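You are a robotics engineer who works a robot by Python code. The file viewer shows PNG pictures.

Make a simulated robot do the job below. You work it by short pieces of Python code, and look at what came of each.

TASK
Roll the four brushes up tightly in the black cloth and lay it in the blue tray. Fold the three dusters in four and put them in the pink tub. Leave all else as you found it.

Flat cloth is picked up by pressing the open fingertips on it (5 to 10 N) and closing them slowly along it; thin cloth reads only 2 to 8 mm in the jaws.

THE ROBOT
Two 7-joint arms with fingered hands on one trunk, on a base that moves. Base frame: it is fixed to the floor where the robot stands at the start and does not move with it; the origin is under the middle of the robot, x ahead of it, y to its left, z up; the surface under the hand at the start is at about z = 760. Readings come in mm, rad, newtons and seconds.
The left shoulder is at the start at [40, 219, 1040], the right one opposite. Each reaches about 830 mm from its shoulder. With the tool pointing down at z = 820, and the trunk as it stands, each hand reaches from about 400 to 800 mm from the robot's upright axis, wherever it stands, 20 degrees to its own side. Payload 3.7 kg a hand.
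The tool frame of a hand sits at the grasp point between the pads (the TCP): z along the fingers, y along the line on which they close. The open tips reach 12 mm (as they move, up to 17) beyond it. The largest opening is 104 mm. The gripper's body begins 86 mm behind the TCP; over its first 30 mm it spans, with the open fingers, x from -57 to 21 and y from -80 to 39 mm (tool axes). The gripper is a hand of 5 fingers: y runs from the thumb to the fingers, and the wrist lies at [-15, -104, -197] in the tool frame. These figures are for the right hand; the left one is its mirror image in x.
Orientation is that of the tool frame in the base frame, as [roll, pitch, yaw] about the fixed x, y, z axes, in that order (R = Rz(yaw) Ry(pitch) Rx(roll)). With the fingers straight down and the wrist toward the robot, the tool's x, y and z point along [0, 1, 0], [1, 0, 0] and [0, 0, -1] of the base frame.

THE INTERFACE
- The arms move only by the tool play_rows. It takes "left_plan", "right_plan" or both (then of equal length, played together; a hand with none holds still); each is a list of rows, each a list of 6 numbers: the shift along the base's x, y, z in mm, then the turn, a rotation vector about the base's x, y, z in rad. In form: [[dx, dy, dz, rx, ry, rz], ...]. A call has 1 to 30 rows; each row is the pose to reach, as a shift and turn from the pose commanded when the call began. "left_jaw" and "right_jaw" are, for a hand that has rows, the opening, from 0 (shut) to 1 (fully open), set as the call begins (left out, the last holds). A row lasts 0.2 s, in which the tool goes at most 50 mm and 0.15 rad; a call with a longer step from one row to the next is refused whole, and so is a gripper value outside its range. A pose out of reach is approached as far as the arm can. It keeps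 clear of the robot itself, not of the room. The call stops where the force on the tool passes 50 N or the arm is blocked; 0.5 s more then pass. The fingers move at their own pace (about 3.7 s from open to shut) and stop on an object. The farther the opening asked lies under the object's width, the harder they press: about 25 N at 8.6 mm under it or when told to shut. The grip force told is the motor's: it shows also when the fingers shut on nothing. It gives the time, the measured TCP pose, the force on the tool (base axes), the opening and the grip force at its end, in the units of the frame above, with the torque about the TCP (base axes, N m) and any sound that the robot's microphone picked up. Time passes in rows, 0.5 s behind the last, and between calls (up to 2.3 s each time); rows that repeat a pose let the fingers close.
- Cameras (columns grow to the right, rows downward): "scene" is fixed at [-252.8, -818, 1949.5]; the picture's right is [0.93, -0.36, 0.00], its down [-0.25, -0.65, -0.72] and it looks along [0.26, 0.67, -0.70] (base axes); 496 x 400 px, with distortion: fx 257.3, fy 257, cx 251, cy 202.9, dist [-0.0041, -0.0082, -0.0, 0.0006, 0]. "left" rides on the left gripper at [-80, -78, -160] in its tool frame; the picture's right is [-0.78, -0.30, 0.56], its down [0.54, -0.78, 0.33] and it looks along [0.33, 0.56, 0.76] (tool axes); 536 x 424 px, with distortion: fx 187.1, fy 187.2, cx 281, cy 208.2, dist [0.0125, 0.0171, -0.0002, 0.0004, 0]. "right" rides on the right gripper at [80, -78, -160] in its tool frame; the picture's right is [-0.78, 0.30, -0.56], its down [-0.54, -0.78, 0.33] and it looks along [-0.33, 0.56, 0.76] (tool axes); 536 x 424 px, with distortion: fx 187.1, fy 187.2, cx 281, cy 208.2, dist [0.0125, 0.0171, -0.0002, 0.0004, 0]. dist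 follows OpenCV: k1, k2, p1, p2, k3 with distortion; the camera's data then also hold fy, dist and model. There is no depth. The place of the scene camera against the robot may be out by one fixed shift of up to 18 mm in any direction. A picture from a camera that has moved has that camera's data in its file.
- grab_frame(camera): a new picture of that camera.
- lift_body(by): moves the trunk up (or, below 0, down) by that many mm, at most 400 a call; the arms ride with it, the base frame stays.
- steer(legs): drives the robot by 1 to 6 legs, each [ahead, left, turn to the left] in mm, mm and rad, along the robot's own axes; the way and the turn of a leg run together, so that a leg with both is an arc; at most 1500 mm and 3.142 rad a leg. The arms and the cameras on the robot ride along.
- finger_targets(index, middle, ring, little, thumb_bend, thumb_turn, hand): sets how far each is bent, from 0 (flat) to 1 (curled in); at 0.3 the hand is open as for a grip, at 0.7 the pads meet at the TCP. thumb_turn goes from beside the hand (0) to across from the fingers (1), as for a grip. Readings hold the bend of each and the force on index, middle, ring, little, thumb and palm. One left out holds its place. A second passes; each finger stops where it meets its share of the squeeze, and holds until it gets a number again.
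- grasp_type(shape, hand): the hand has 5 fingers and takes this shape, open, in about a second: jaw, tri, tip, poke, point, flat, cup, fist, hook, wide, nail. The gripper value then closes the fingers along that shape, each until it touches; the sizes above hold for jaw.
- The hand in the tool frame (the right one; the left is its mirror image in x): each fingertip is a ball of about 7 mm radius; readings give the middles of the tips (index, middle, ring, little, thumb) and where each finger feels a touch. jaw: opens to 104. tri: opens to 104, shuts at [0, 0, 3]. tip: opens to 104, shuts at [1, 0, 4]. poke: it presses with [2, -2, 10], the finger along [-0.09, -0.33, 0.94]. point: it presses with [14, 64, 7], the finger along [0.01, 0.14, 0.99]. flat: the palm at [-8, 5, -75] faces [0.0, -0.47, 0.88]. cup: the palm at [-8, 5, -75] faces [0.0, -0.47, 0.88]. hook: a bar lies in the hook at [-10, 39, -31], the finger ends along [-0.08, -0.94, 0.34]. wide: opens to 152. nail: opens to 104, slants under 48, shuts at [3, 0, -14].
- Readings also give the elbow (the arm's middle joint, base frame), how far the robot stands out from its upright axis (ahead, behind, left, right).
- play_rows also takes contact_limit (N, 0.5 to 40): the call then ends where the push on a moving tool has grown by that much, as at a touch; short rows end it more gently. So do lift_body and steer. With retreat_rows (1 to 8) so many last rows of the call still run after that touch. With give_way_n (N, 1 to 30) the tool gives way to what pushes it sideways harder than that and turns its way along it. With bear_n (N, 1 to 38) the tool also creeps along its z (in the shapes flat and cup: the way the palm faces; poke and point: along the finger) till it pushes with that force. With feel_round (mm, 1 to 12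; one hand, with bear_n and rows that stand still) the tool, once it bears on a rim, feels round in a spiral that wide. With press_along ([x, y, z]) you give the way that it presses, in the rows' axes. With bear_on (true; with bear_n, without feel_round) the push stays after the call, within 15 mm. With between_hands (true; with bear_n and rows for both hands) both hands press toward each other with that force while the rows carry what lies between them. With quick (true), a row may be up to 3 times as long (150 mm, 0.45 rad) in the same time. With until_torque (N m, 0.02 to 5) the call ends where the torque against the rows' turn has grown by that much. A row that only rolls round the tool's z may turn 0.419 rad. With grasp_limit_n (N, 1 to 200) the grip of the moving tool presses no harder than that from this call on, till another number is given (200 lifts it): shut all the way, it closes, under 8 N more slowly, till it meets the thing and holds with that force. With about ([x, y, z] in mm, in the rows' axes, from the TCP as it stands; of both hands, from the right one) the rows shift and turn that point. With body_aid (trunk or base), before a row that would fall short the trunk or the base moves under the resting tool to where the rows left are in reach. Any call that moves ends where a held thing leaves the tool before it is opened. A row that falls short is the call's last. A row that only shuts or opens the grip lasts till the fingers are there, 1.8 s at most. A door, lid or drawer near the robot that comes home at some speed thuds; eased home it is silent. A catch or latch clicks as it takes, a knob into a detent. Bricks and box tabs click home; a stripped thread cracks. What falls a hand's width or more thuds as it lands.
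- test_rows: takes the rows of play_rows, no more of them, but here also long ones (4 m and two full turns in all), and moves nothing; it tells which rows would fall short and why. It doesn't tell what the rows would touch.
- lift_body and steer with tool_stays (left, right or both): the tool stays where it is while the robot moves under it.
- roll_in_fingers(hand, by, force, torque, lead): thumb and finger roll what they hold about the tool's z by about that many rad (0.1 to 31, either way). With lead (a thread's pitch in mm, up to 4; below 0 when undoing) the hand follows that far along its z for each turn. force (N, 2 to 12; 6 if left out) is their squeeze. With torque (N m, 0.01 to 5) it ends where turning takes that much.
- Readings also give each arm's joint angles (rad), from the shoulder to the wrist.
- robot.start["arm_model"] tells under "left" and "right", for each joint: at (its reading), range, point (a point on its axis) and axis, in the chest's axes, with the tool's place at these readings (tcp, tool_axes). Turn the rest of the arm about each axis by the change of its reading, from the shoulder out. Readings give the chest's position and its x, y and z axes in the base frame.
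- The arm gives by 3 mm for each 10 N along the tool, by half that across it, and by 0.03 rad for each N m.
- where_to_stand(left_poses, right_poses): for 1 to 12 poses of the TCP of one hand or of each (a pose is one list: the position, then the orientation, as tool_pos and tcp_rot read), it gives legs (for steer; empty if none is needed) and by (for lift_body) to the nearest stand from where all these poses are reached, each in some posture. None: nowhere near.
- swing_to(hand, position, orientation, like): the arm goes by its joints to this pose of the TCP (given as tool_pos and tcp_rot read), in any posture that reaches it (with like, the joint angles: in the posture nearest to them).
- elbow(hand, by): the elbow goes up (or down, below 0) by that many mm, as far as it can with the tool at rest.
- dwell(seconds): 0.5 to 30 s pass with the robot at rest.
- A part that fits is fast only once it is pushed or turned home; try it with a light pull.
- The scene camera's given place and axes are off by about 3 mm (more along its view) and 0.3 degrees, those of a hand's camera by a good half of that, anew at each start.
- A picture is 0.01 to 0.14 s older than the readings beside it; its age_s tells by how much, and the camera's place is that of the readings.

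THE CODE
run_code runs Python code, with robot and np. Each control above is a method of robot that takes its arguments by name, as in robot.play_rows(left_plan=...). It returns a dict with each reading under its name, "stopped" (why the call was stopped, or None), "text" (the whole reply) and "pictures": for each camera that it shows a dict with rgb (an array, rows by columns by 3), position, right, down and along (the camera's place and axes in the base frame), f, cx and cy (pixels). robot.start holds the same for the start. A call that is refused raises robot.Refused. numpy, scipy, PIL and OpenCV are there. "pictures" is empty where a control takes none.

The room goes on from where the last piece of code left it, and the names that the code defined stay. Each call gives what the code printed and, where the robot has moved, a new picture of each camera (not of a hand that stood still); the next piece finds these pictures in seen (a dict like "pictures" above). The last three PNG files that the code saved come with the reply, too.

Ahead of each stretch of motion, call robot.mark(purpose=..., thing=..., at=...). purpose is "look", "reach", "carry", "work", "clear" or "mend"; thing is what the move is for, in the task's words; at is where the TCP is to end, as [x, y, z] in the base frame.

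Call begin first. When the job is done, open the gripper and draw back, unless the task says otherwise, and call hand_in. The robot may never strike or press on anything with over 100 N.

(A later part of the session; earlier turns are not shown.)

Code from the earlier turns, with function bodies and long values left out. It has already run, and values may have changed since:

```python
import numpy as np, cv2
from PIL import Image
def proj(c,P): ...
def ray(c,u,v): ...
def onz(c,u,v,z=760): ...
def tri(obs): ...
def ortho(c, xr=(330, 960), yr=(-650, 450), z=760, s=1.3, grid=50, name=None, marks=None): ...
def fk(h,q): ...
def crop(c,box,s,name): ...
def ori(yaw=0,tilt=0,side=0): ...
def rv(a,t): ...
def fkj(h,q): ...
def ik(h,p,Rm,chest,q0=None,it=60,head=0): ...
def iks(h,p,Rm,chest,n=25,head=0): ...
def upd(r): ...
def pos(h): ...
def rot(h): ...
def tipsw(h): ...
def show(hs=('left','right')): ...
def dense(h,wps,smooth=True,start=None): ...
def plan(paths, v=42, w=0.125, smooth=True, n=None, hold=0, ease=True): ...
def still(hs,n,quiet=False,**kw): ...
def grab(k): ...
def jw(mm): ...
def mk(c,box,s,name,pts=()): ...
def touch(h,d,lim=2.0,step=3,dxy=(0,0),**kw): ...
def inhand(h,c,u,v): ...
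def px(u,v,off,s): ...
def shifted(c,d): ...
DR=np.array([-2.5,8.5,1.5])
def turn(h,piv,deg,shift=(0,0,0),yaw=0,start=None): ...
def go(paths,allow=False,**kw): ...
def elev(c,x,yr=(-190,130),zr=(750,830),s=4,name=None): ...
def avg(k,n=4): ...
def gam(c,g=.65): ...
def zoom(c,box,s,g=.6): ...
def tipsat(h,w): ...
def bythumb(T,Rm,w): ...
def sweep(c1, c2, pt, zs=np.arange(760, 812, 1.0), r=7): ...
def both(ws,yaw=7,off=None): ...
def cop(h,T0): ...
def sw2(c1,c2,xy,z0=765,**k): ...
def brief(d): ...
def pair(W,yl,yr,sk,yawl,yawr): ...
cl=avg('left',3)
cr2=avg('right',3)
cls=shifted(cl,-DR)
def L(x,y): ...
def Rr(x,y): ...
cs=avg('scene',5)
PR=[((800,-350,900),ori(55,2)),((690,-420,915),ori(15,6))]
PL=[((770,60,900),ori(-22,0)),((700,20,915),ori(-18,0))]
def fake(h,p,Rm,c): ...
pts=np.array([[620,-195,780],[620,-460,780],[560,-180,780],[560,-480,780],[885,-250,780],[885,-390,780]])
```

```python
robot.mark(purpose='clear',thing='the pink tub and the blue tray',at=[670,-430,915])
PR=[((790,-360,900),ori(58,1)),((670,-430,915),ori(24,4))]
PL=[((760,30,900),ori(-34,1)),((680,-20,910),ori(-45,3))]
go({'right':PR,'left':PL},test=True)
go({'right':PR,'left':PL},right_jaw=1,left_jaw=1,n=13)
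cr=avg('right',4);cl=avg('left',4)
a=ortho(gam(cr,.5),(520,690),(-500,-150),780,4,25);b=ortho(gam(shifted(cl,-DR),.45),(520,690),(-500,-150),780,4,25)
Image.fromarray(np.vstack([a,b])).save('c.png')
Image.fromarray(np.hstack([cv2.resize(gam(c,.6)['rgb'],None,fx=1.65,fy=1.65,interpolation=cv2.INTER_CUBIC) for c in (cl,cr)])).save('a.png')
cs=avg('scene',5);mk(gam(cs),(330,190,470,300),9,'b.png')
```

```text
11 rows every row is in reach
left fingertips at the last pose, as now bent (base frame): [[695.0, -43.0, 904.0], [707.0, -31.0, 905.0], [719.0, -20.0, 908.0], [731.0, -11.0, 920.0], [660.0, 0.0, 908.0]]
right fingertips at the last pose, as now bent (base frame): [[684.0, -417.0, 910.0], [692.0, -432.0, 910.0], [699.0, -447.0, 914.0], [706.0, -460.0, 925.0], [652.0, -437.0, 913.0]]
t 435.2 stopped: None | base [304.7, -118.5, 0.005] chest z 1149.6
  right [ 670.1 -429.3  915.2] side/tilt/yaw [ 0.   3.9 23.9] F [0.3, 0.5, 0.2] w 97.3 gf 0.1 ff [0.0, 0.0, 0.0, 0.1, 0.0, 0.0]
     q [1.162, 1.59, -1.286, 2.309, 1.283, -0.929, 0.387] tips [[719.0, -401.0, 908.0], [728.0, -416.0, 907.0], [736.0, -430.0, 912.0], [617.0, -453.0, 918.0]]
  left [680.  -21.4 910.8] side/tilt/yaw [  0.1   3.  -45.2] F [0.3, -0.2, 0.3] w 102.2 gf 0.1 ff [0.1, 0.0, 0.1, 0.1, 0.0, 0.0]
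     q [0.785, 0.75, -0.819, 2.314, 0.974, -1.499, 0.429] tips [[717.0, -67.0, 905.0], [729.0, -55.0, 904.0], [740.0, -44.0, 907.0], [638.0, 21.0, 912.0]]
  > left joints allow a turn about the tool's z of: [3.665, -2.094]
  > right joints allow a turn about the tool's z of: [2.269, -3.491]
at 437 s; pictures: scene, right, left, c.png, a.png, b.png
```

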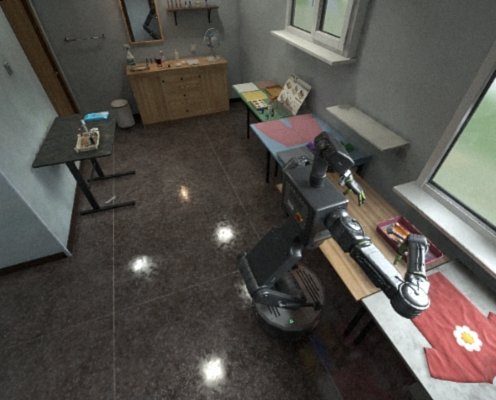

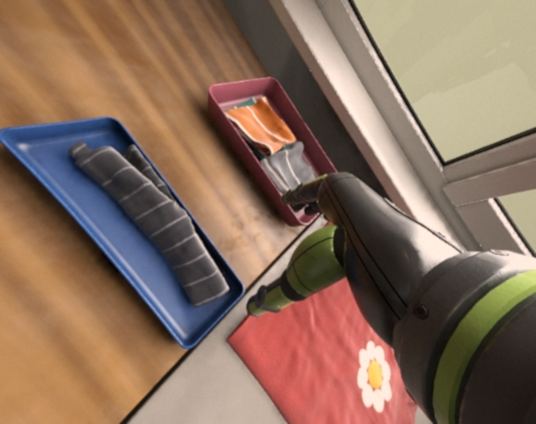

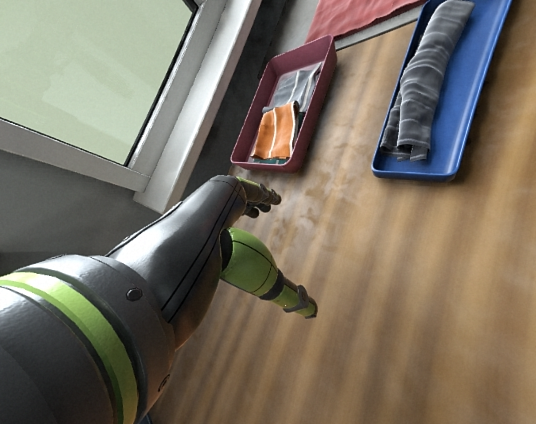

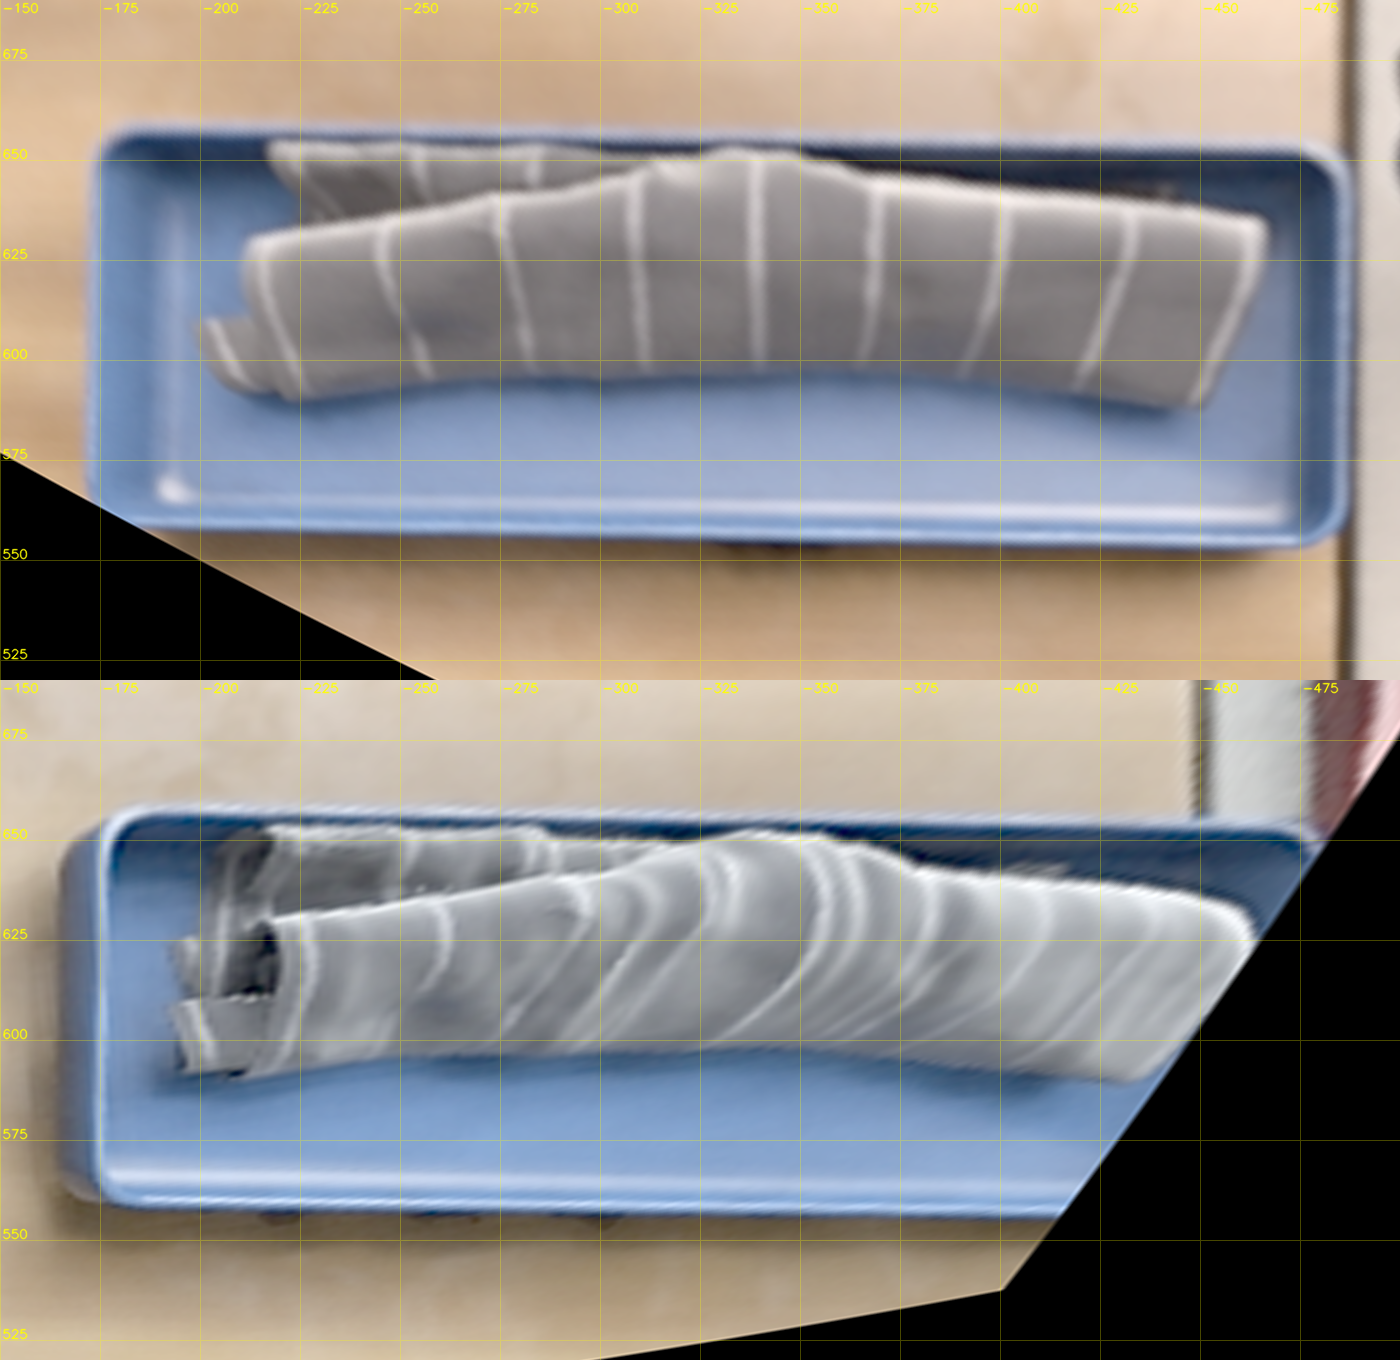

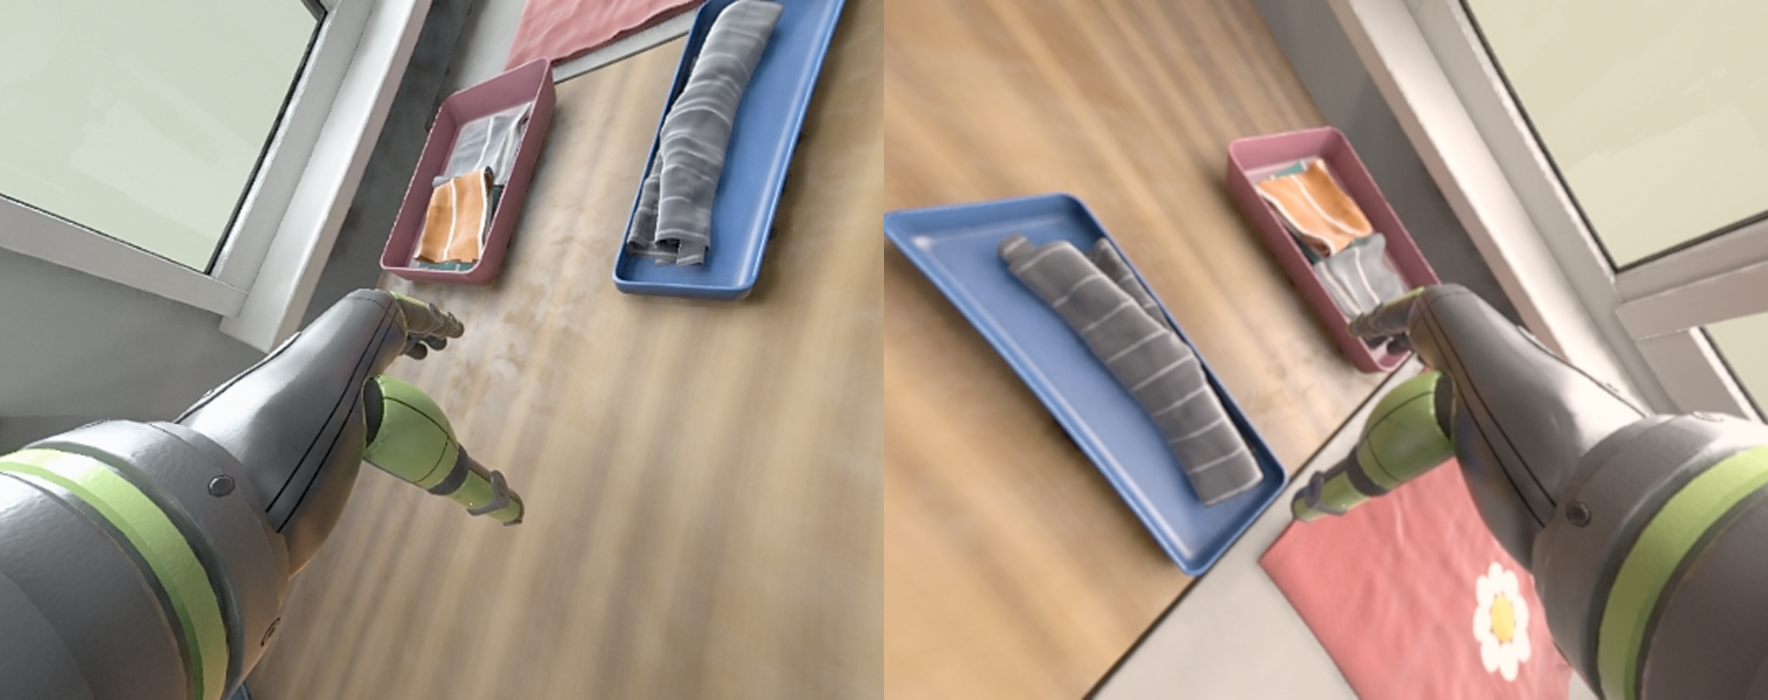

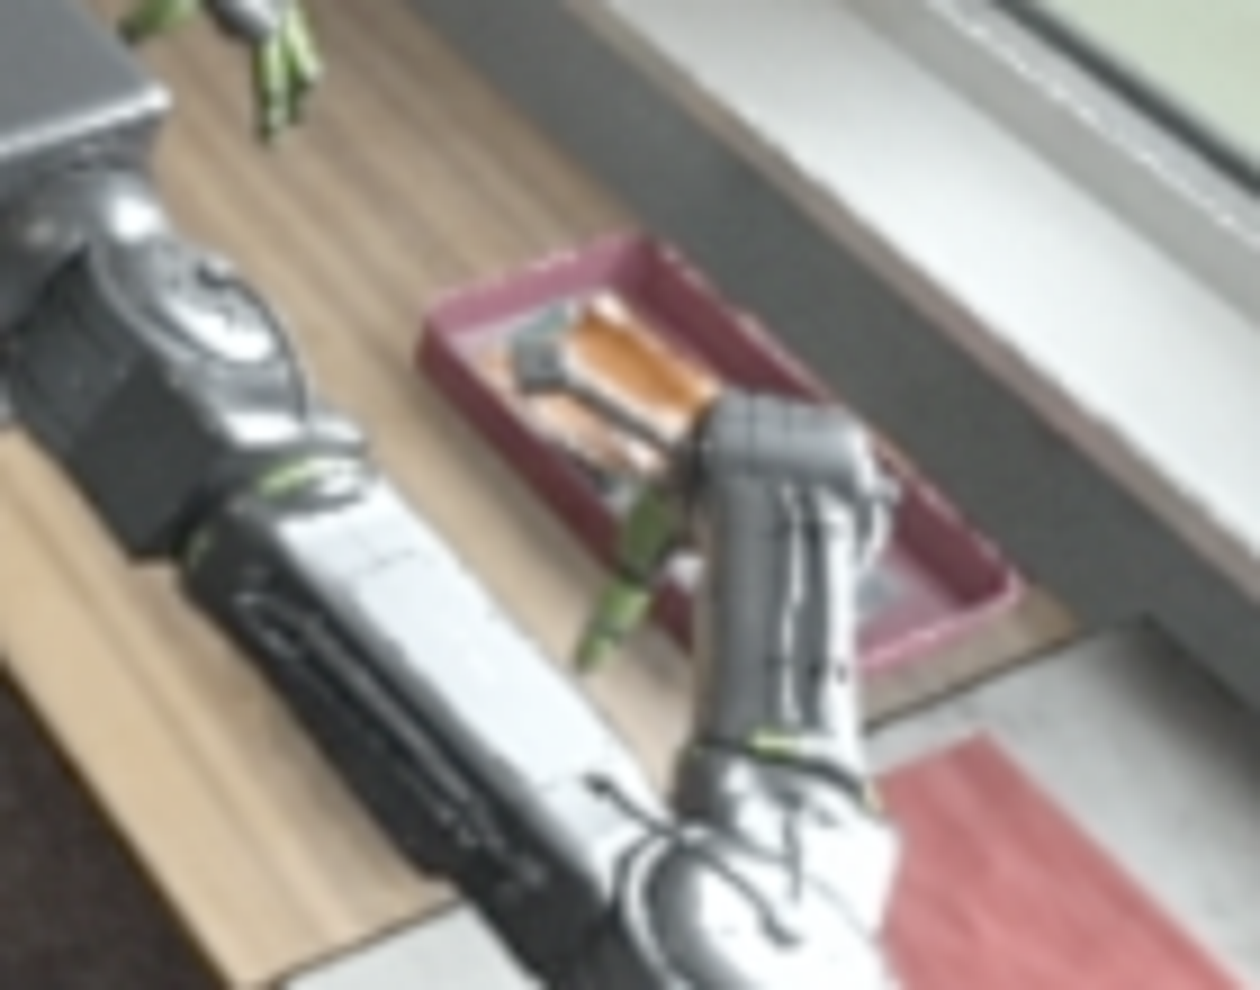

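```python
cl=avg('left',8);cr=avg('right',8);cs=avg('scene',8)
Image.fromarray(np.hstack([zoom(cl,(360,0,520,190),5,.55),zoom(cl,(220,10,380,200),5,.7)])).save('a.png')
Image.fromarray(np.hstack([zoom(cr,(0,110,250,360),3.6,.55),zoom(cr,(190,70,350,230),5.625,.7)])).save('b.png')
s0=robot.start['pictures']['scene']
Image.fromarray(np.hstack([zoom(s0,(230,90,496,400),3.2,.7),zoom(cs,(230,90,496,400),3.2,.7)])).save('c.png')
```

```text
at 440 s; pictures: a.png, b.png, c.png
```

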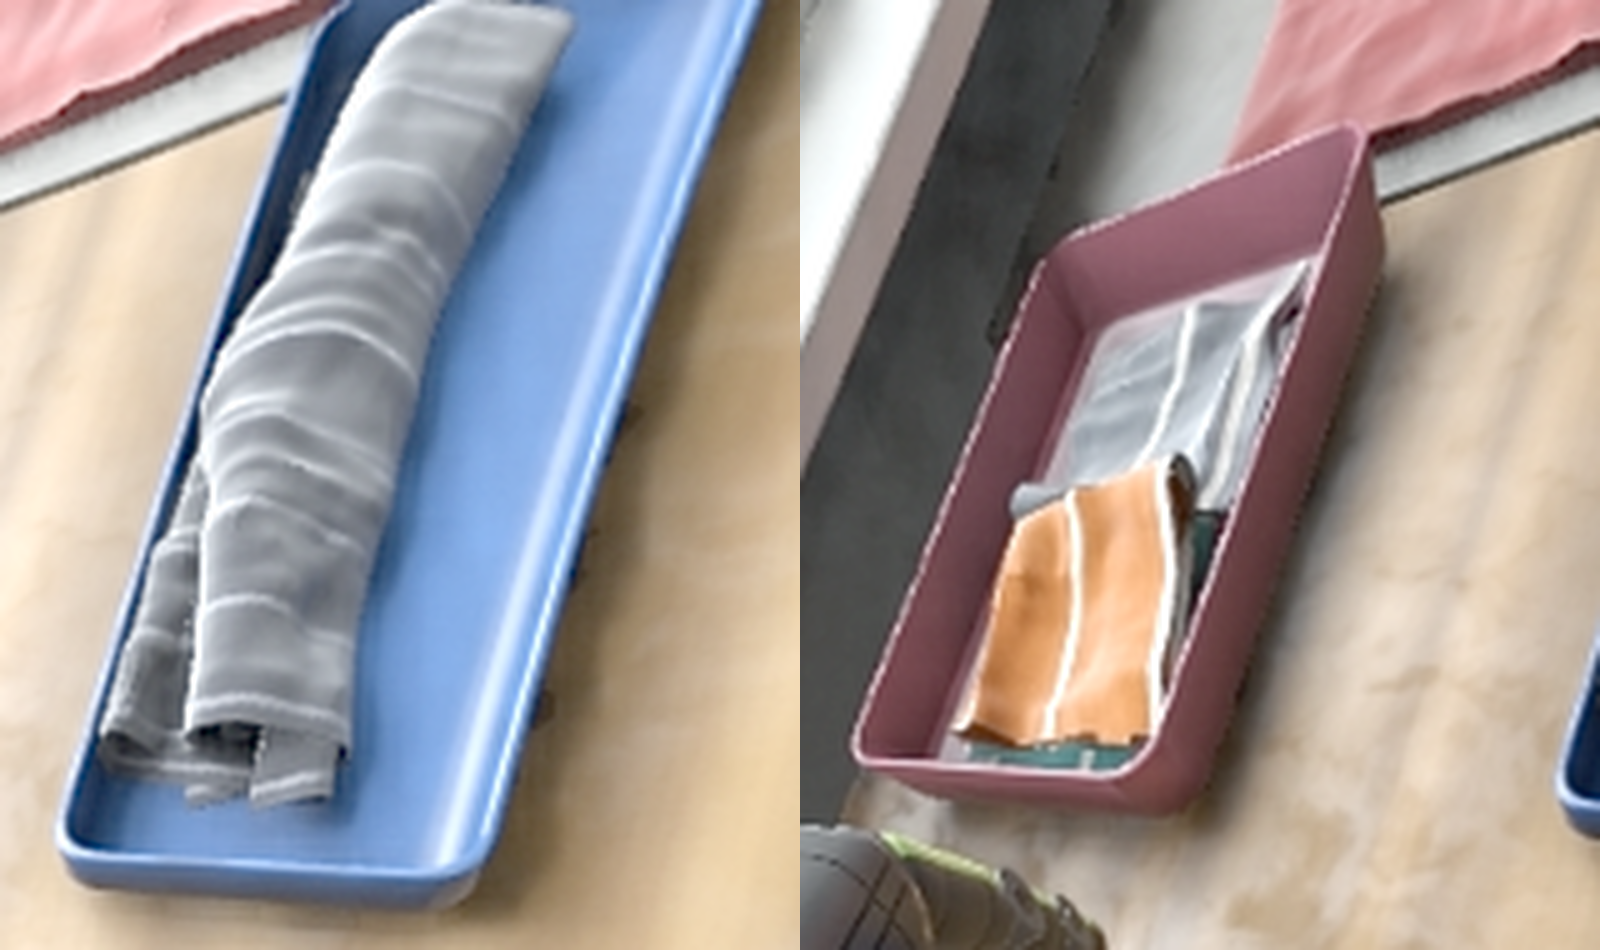

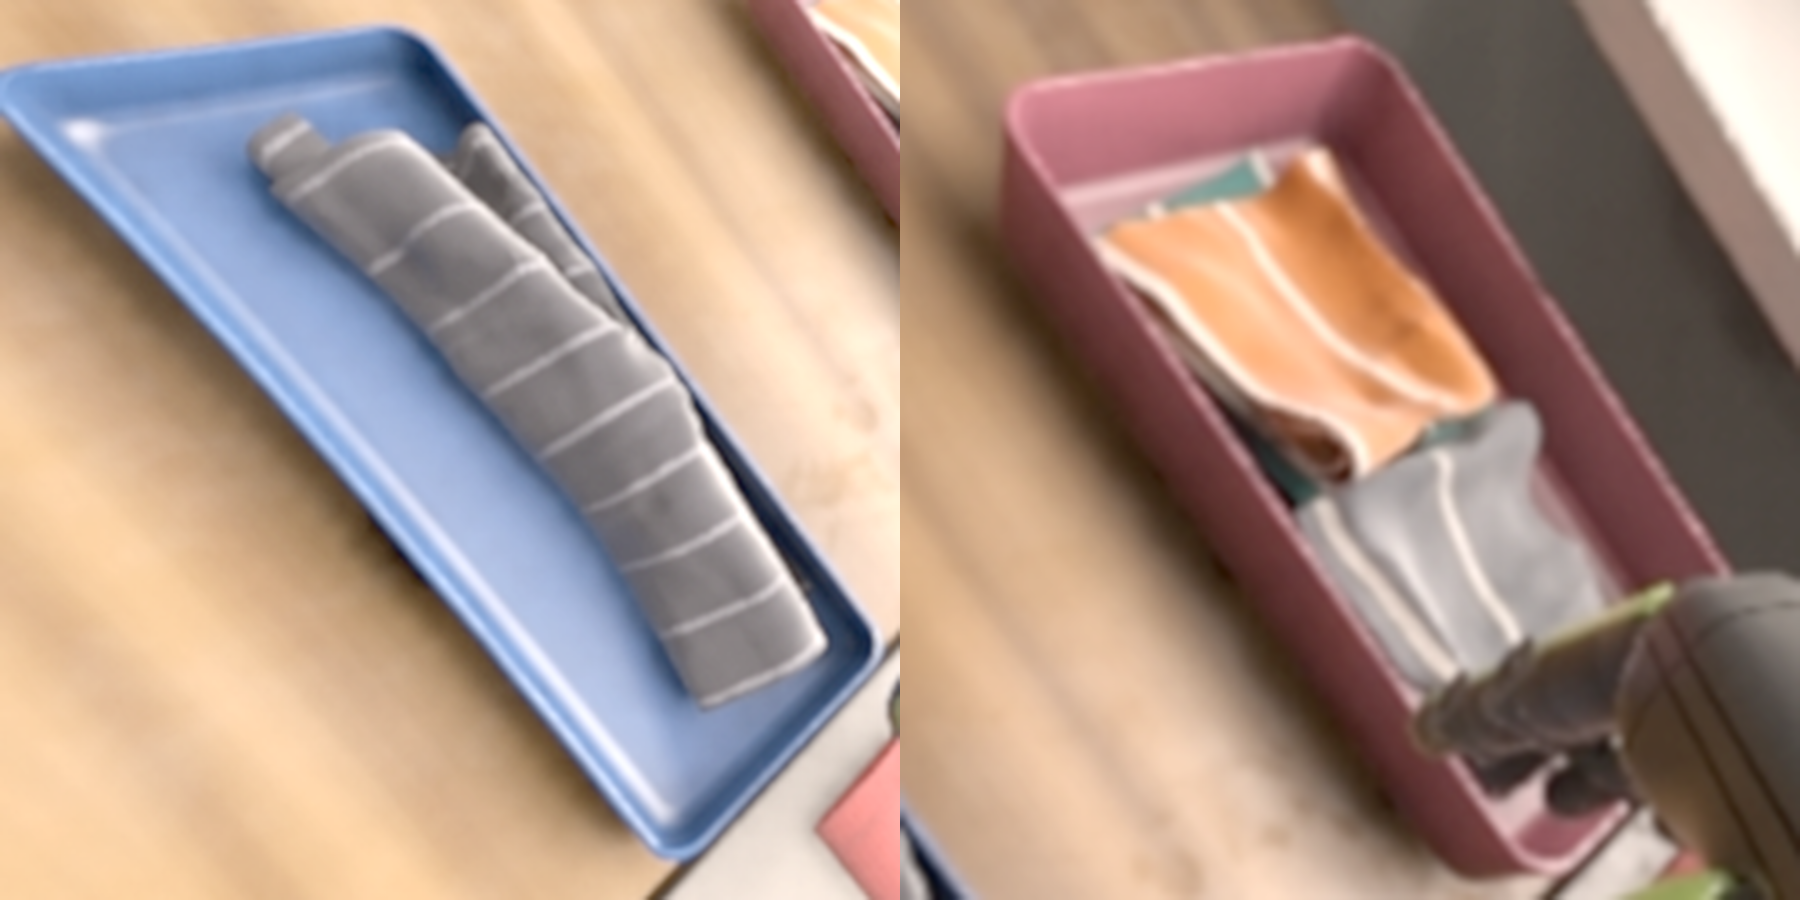

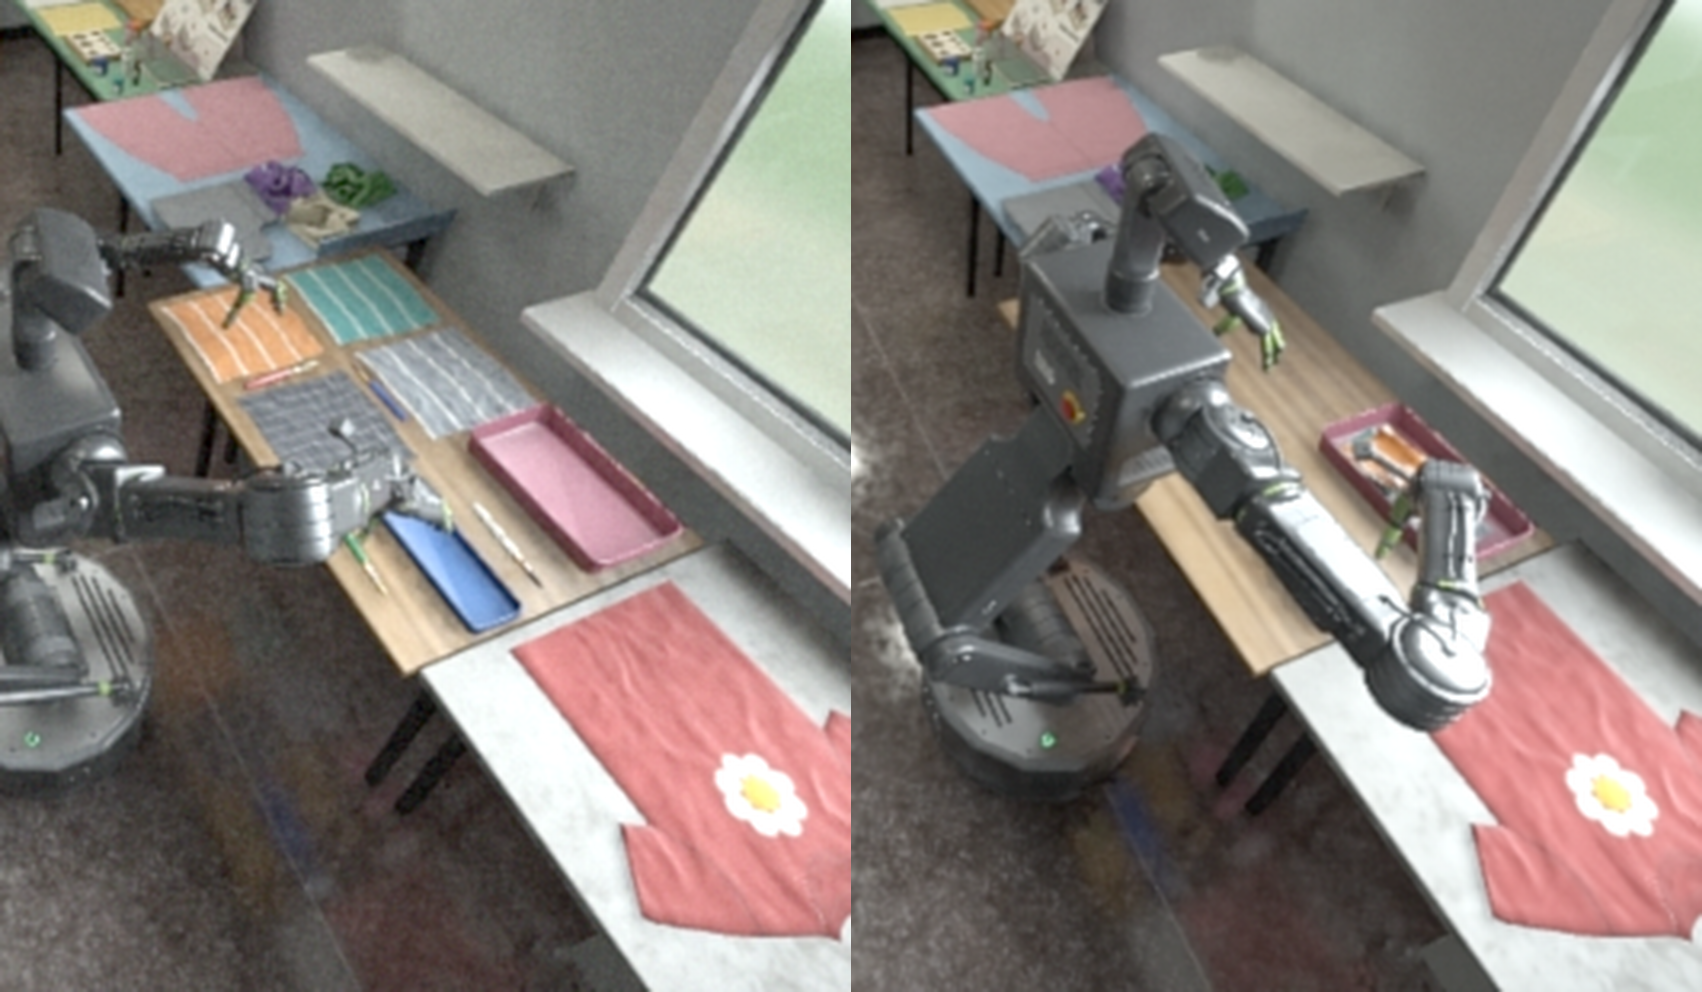

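Request:
hand_in()

```text
Handed in.
```

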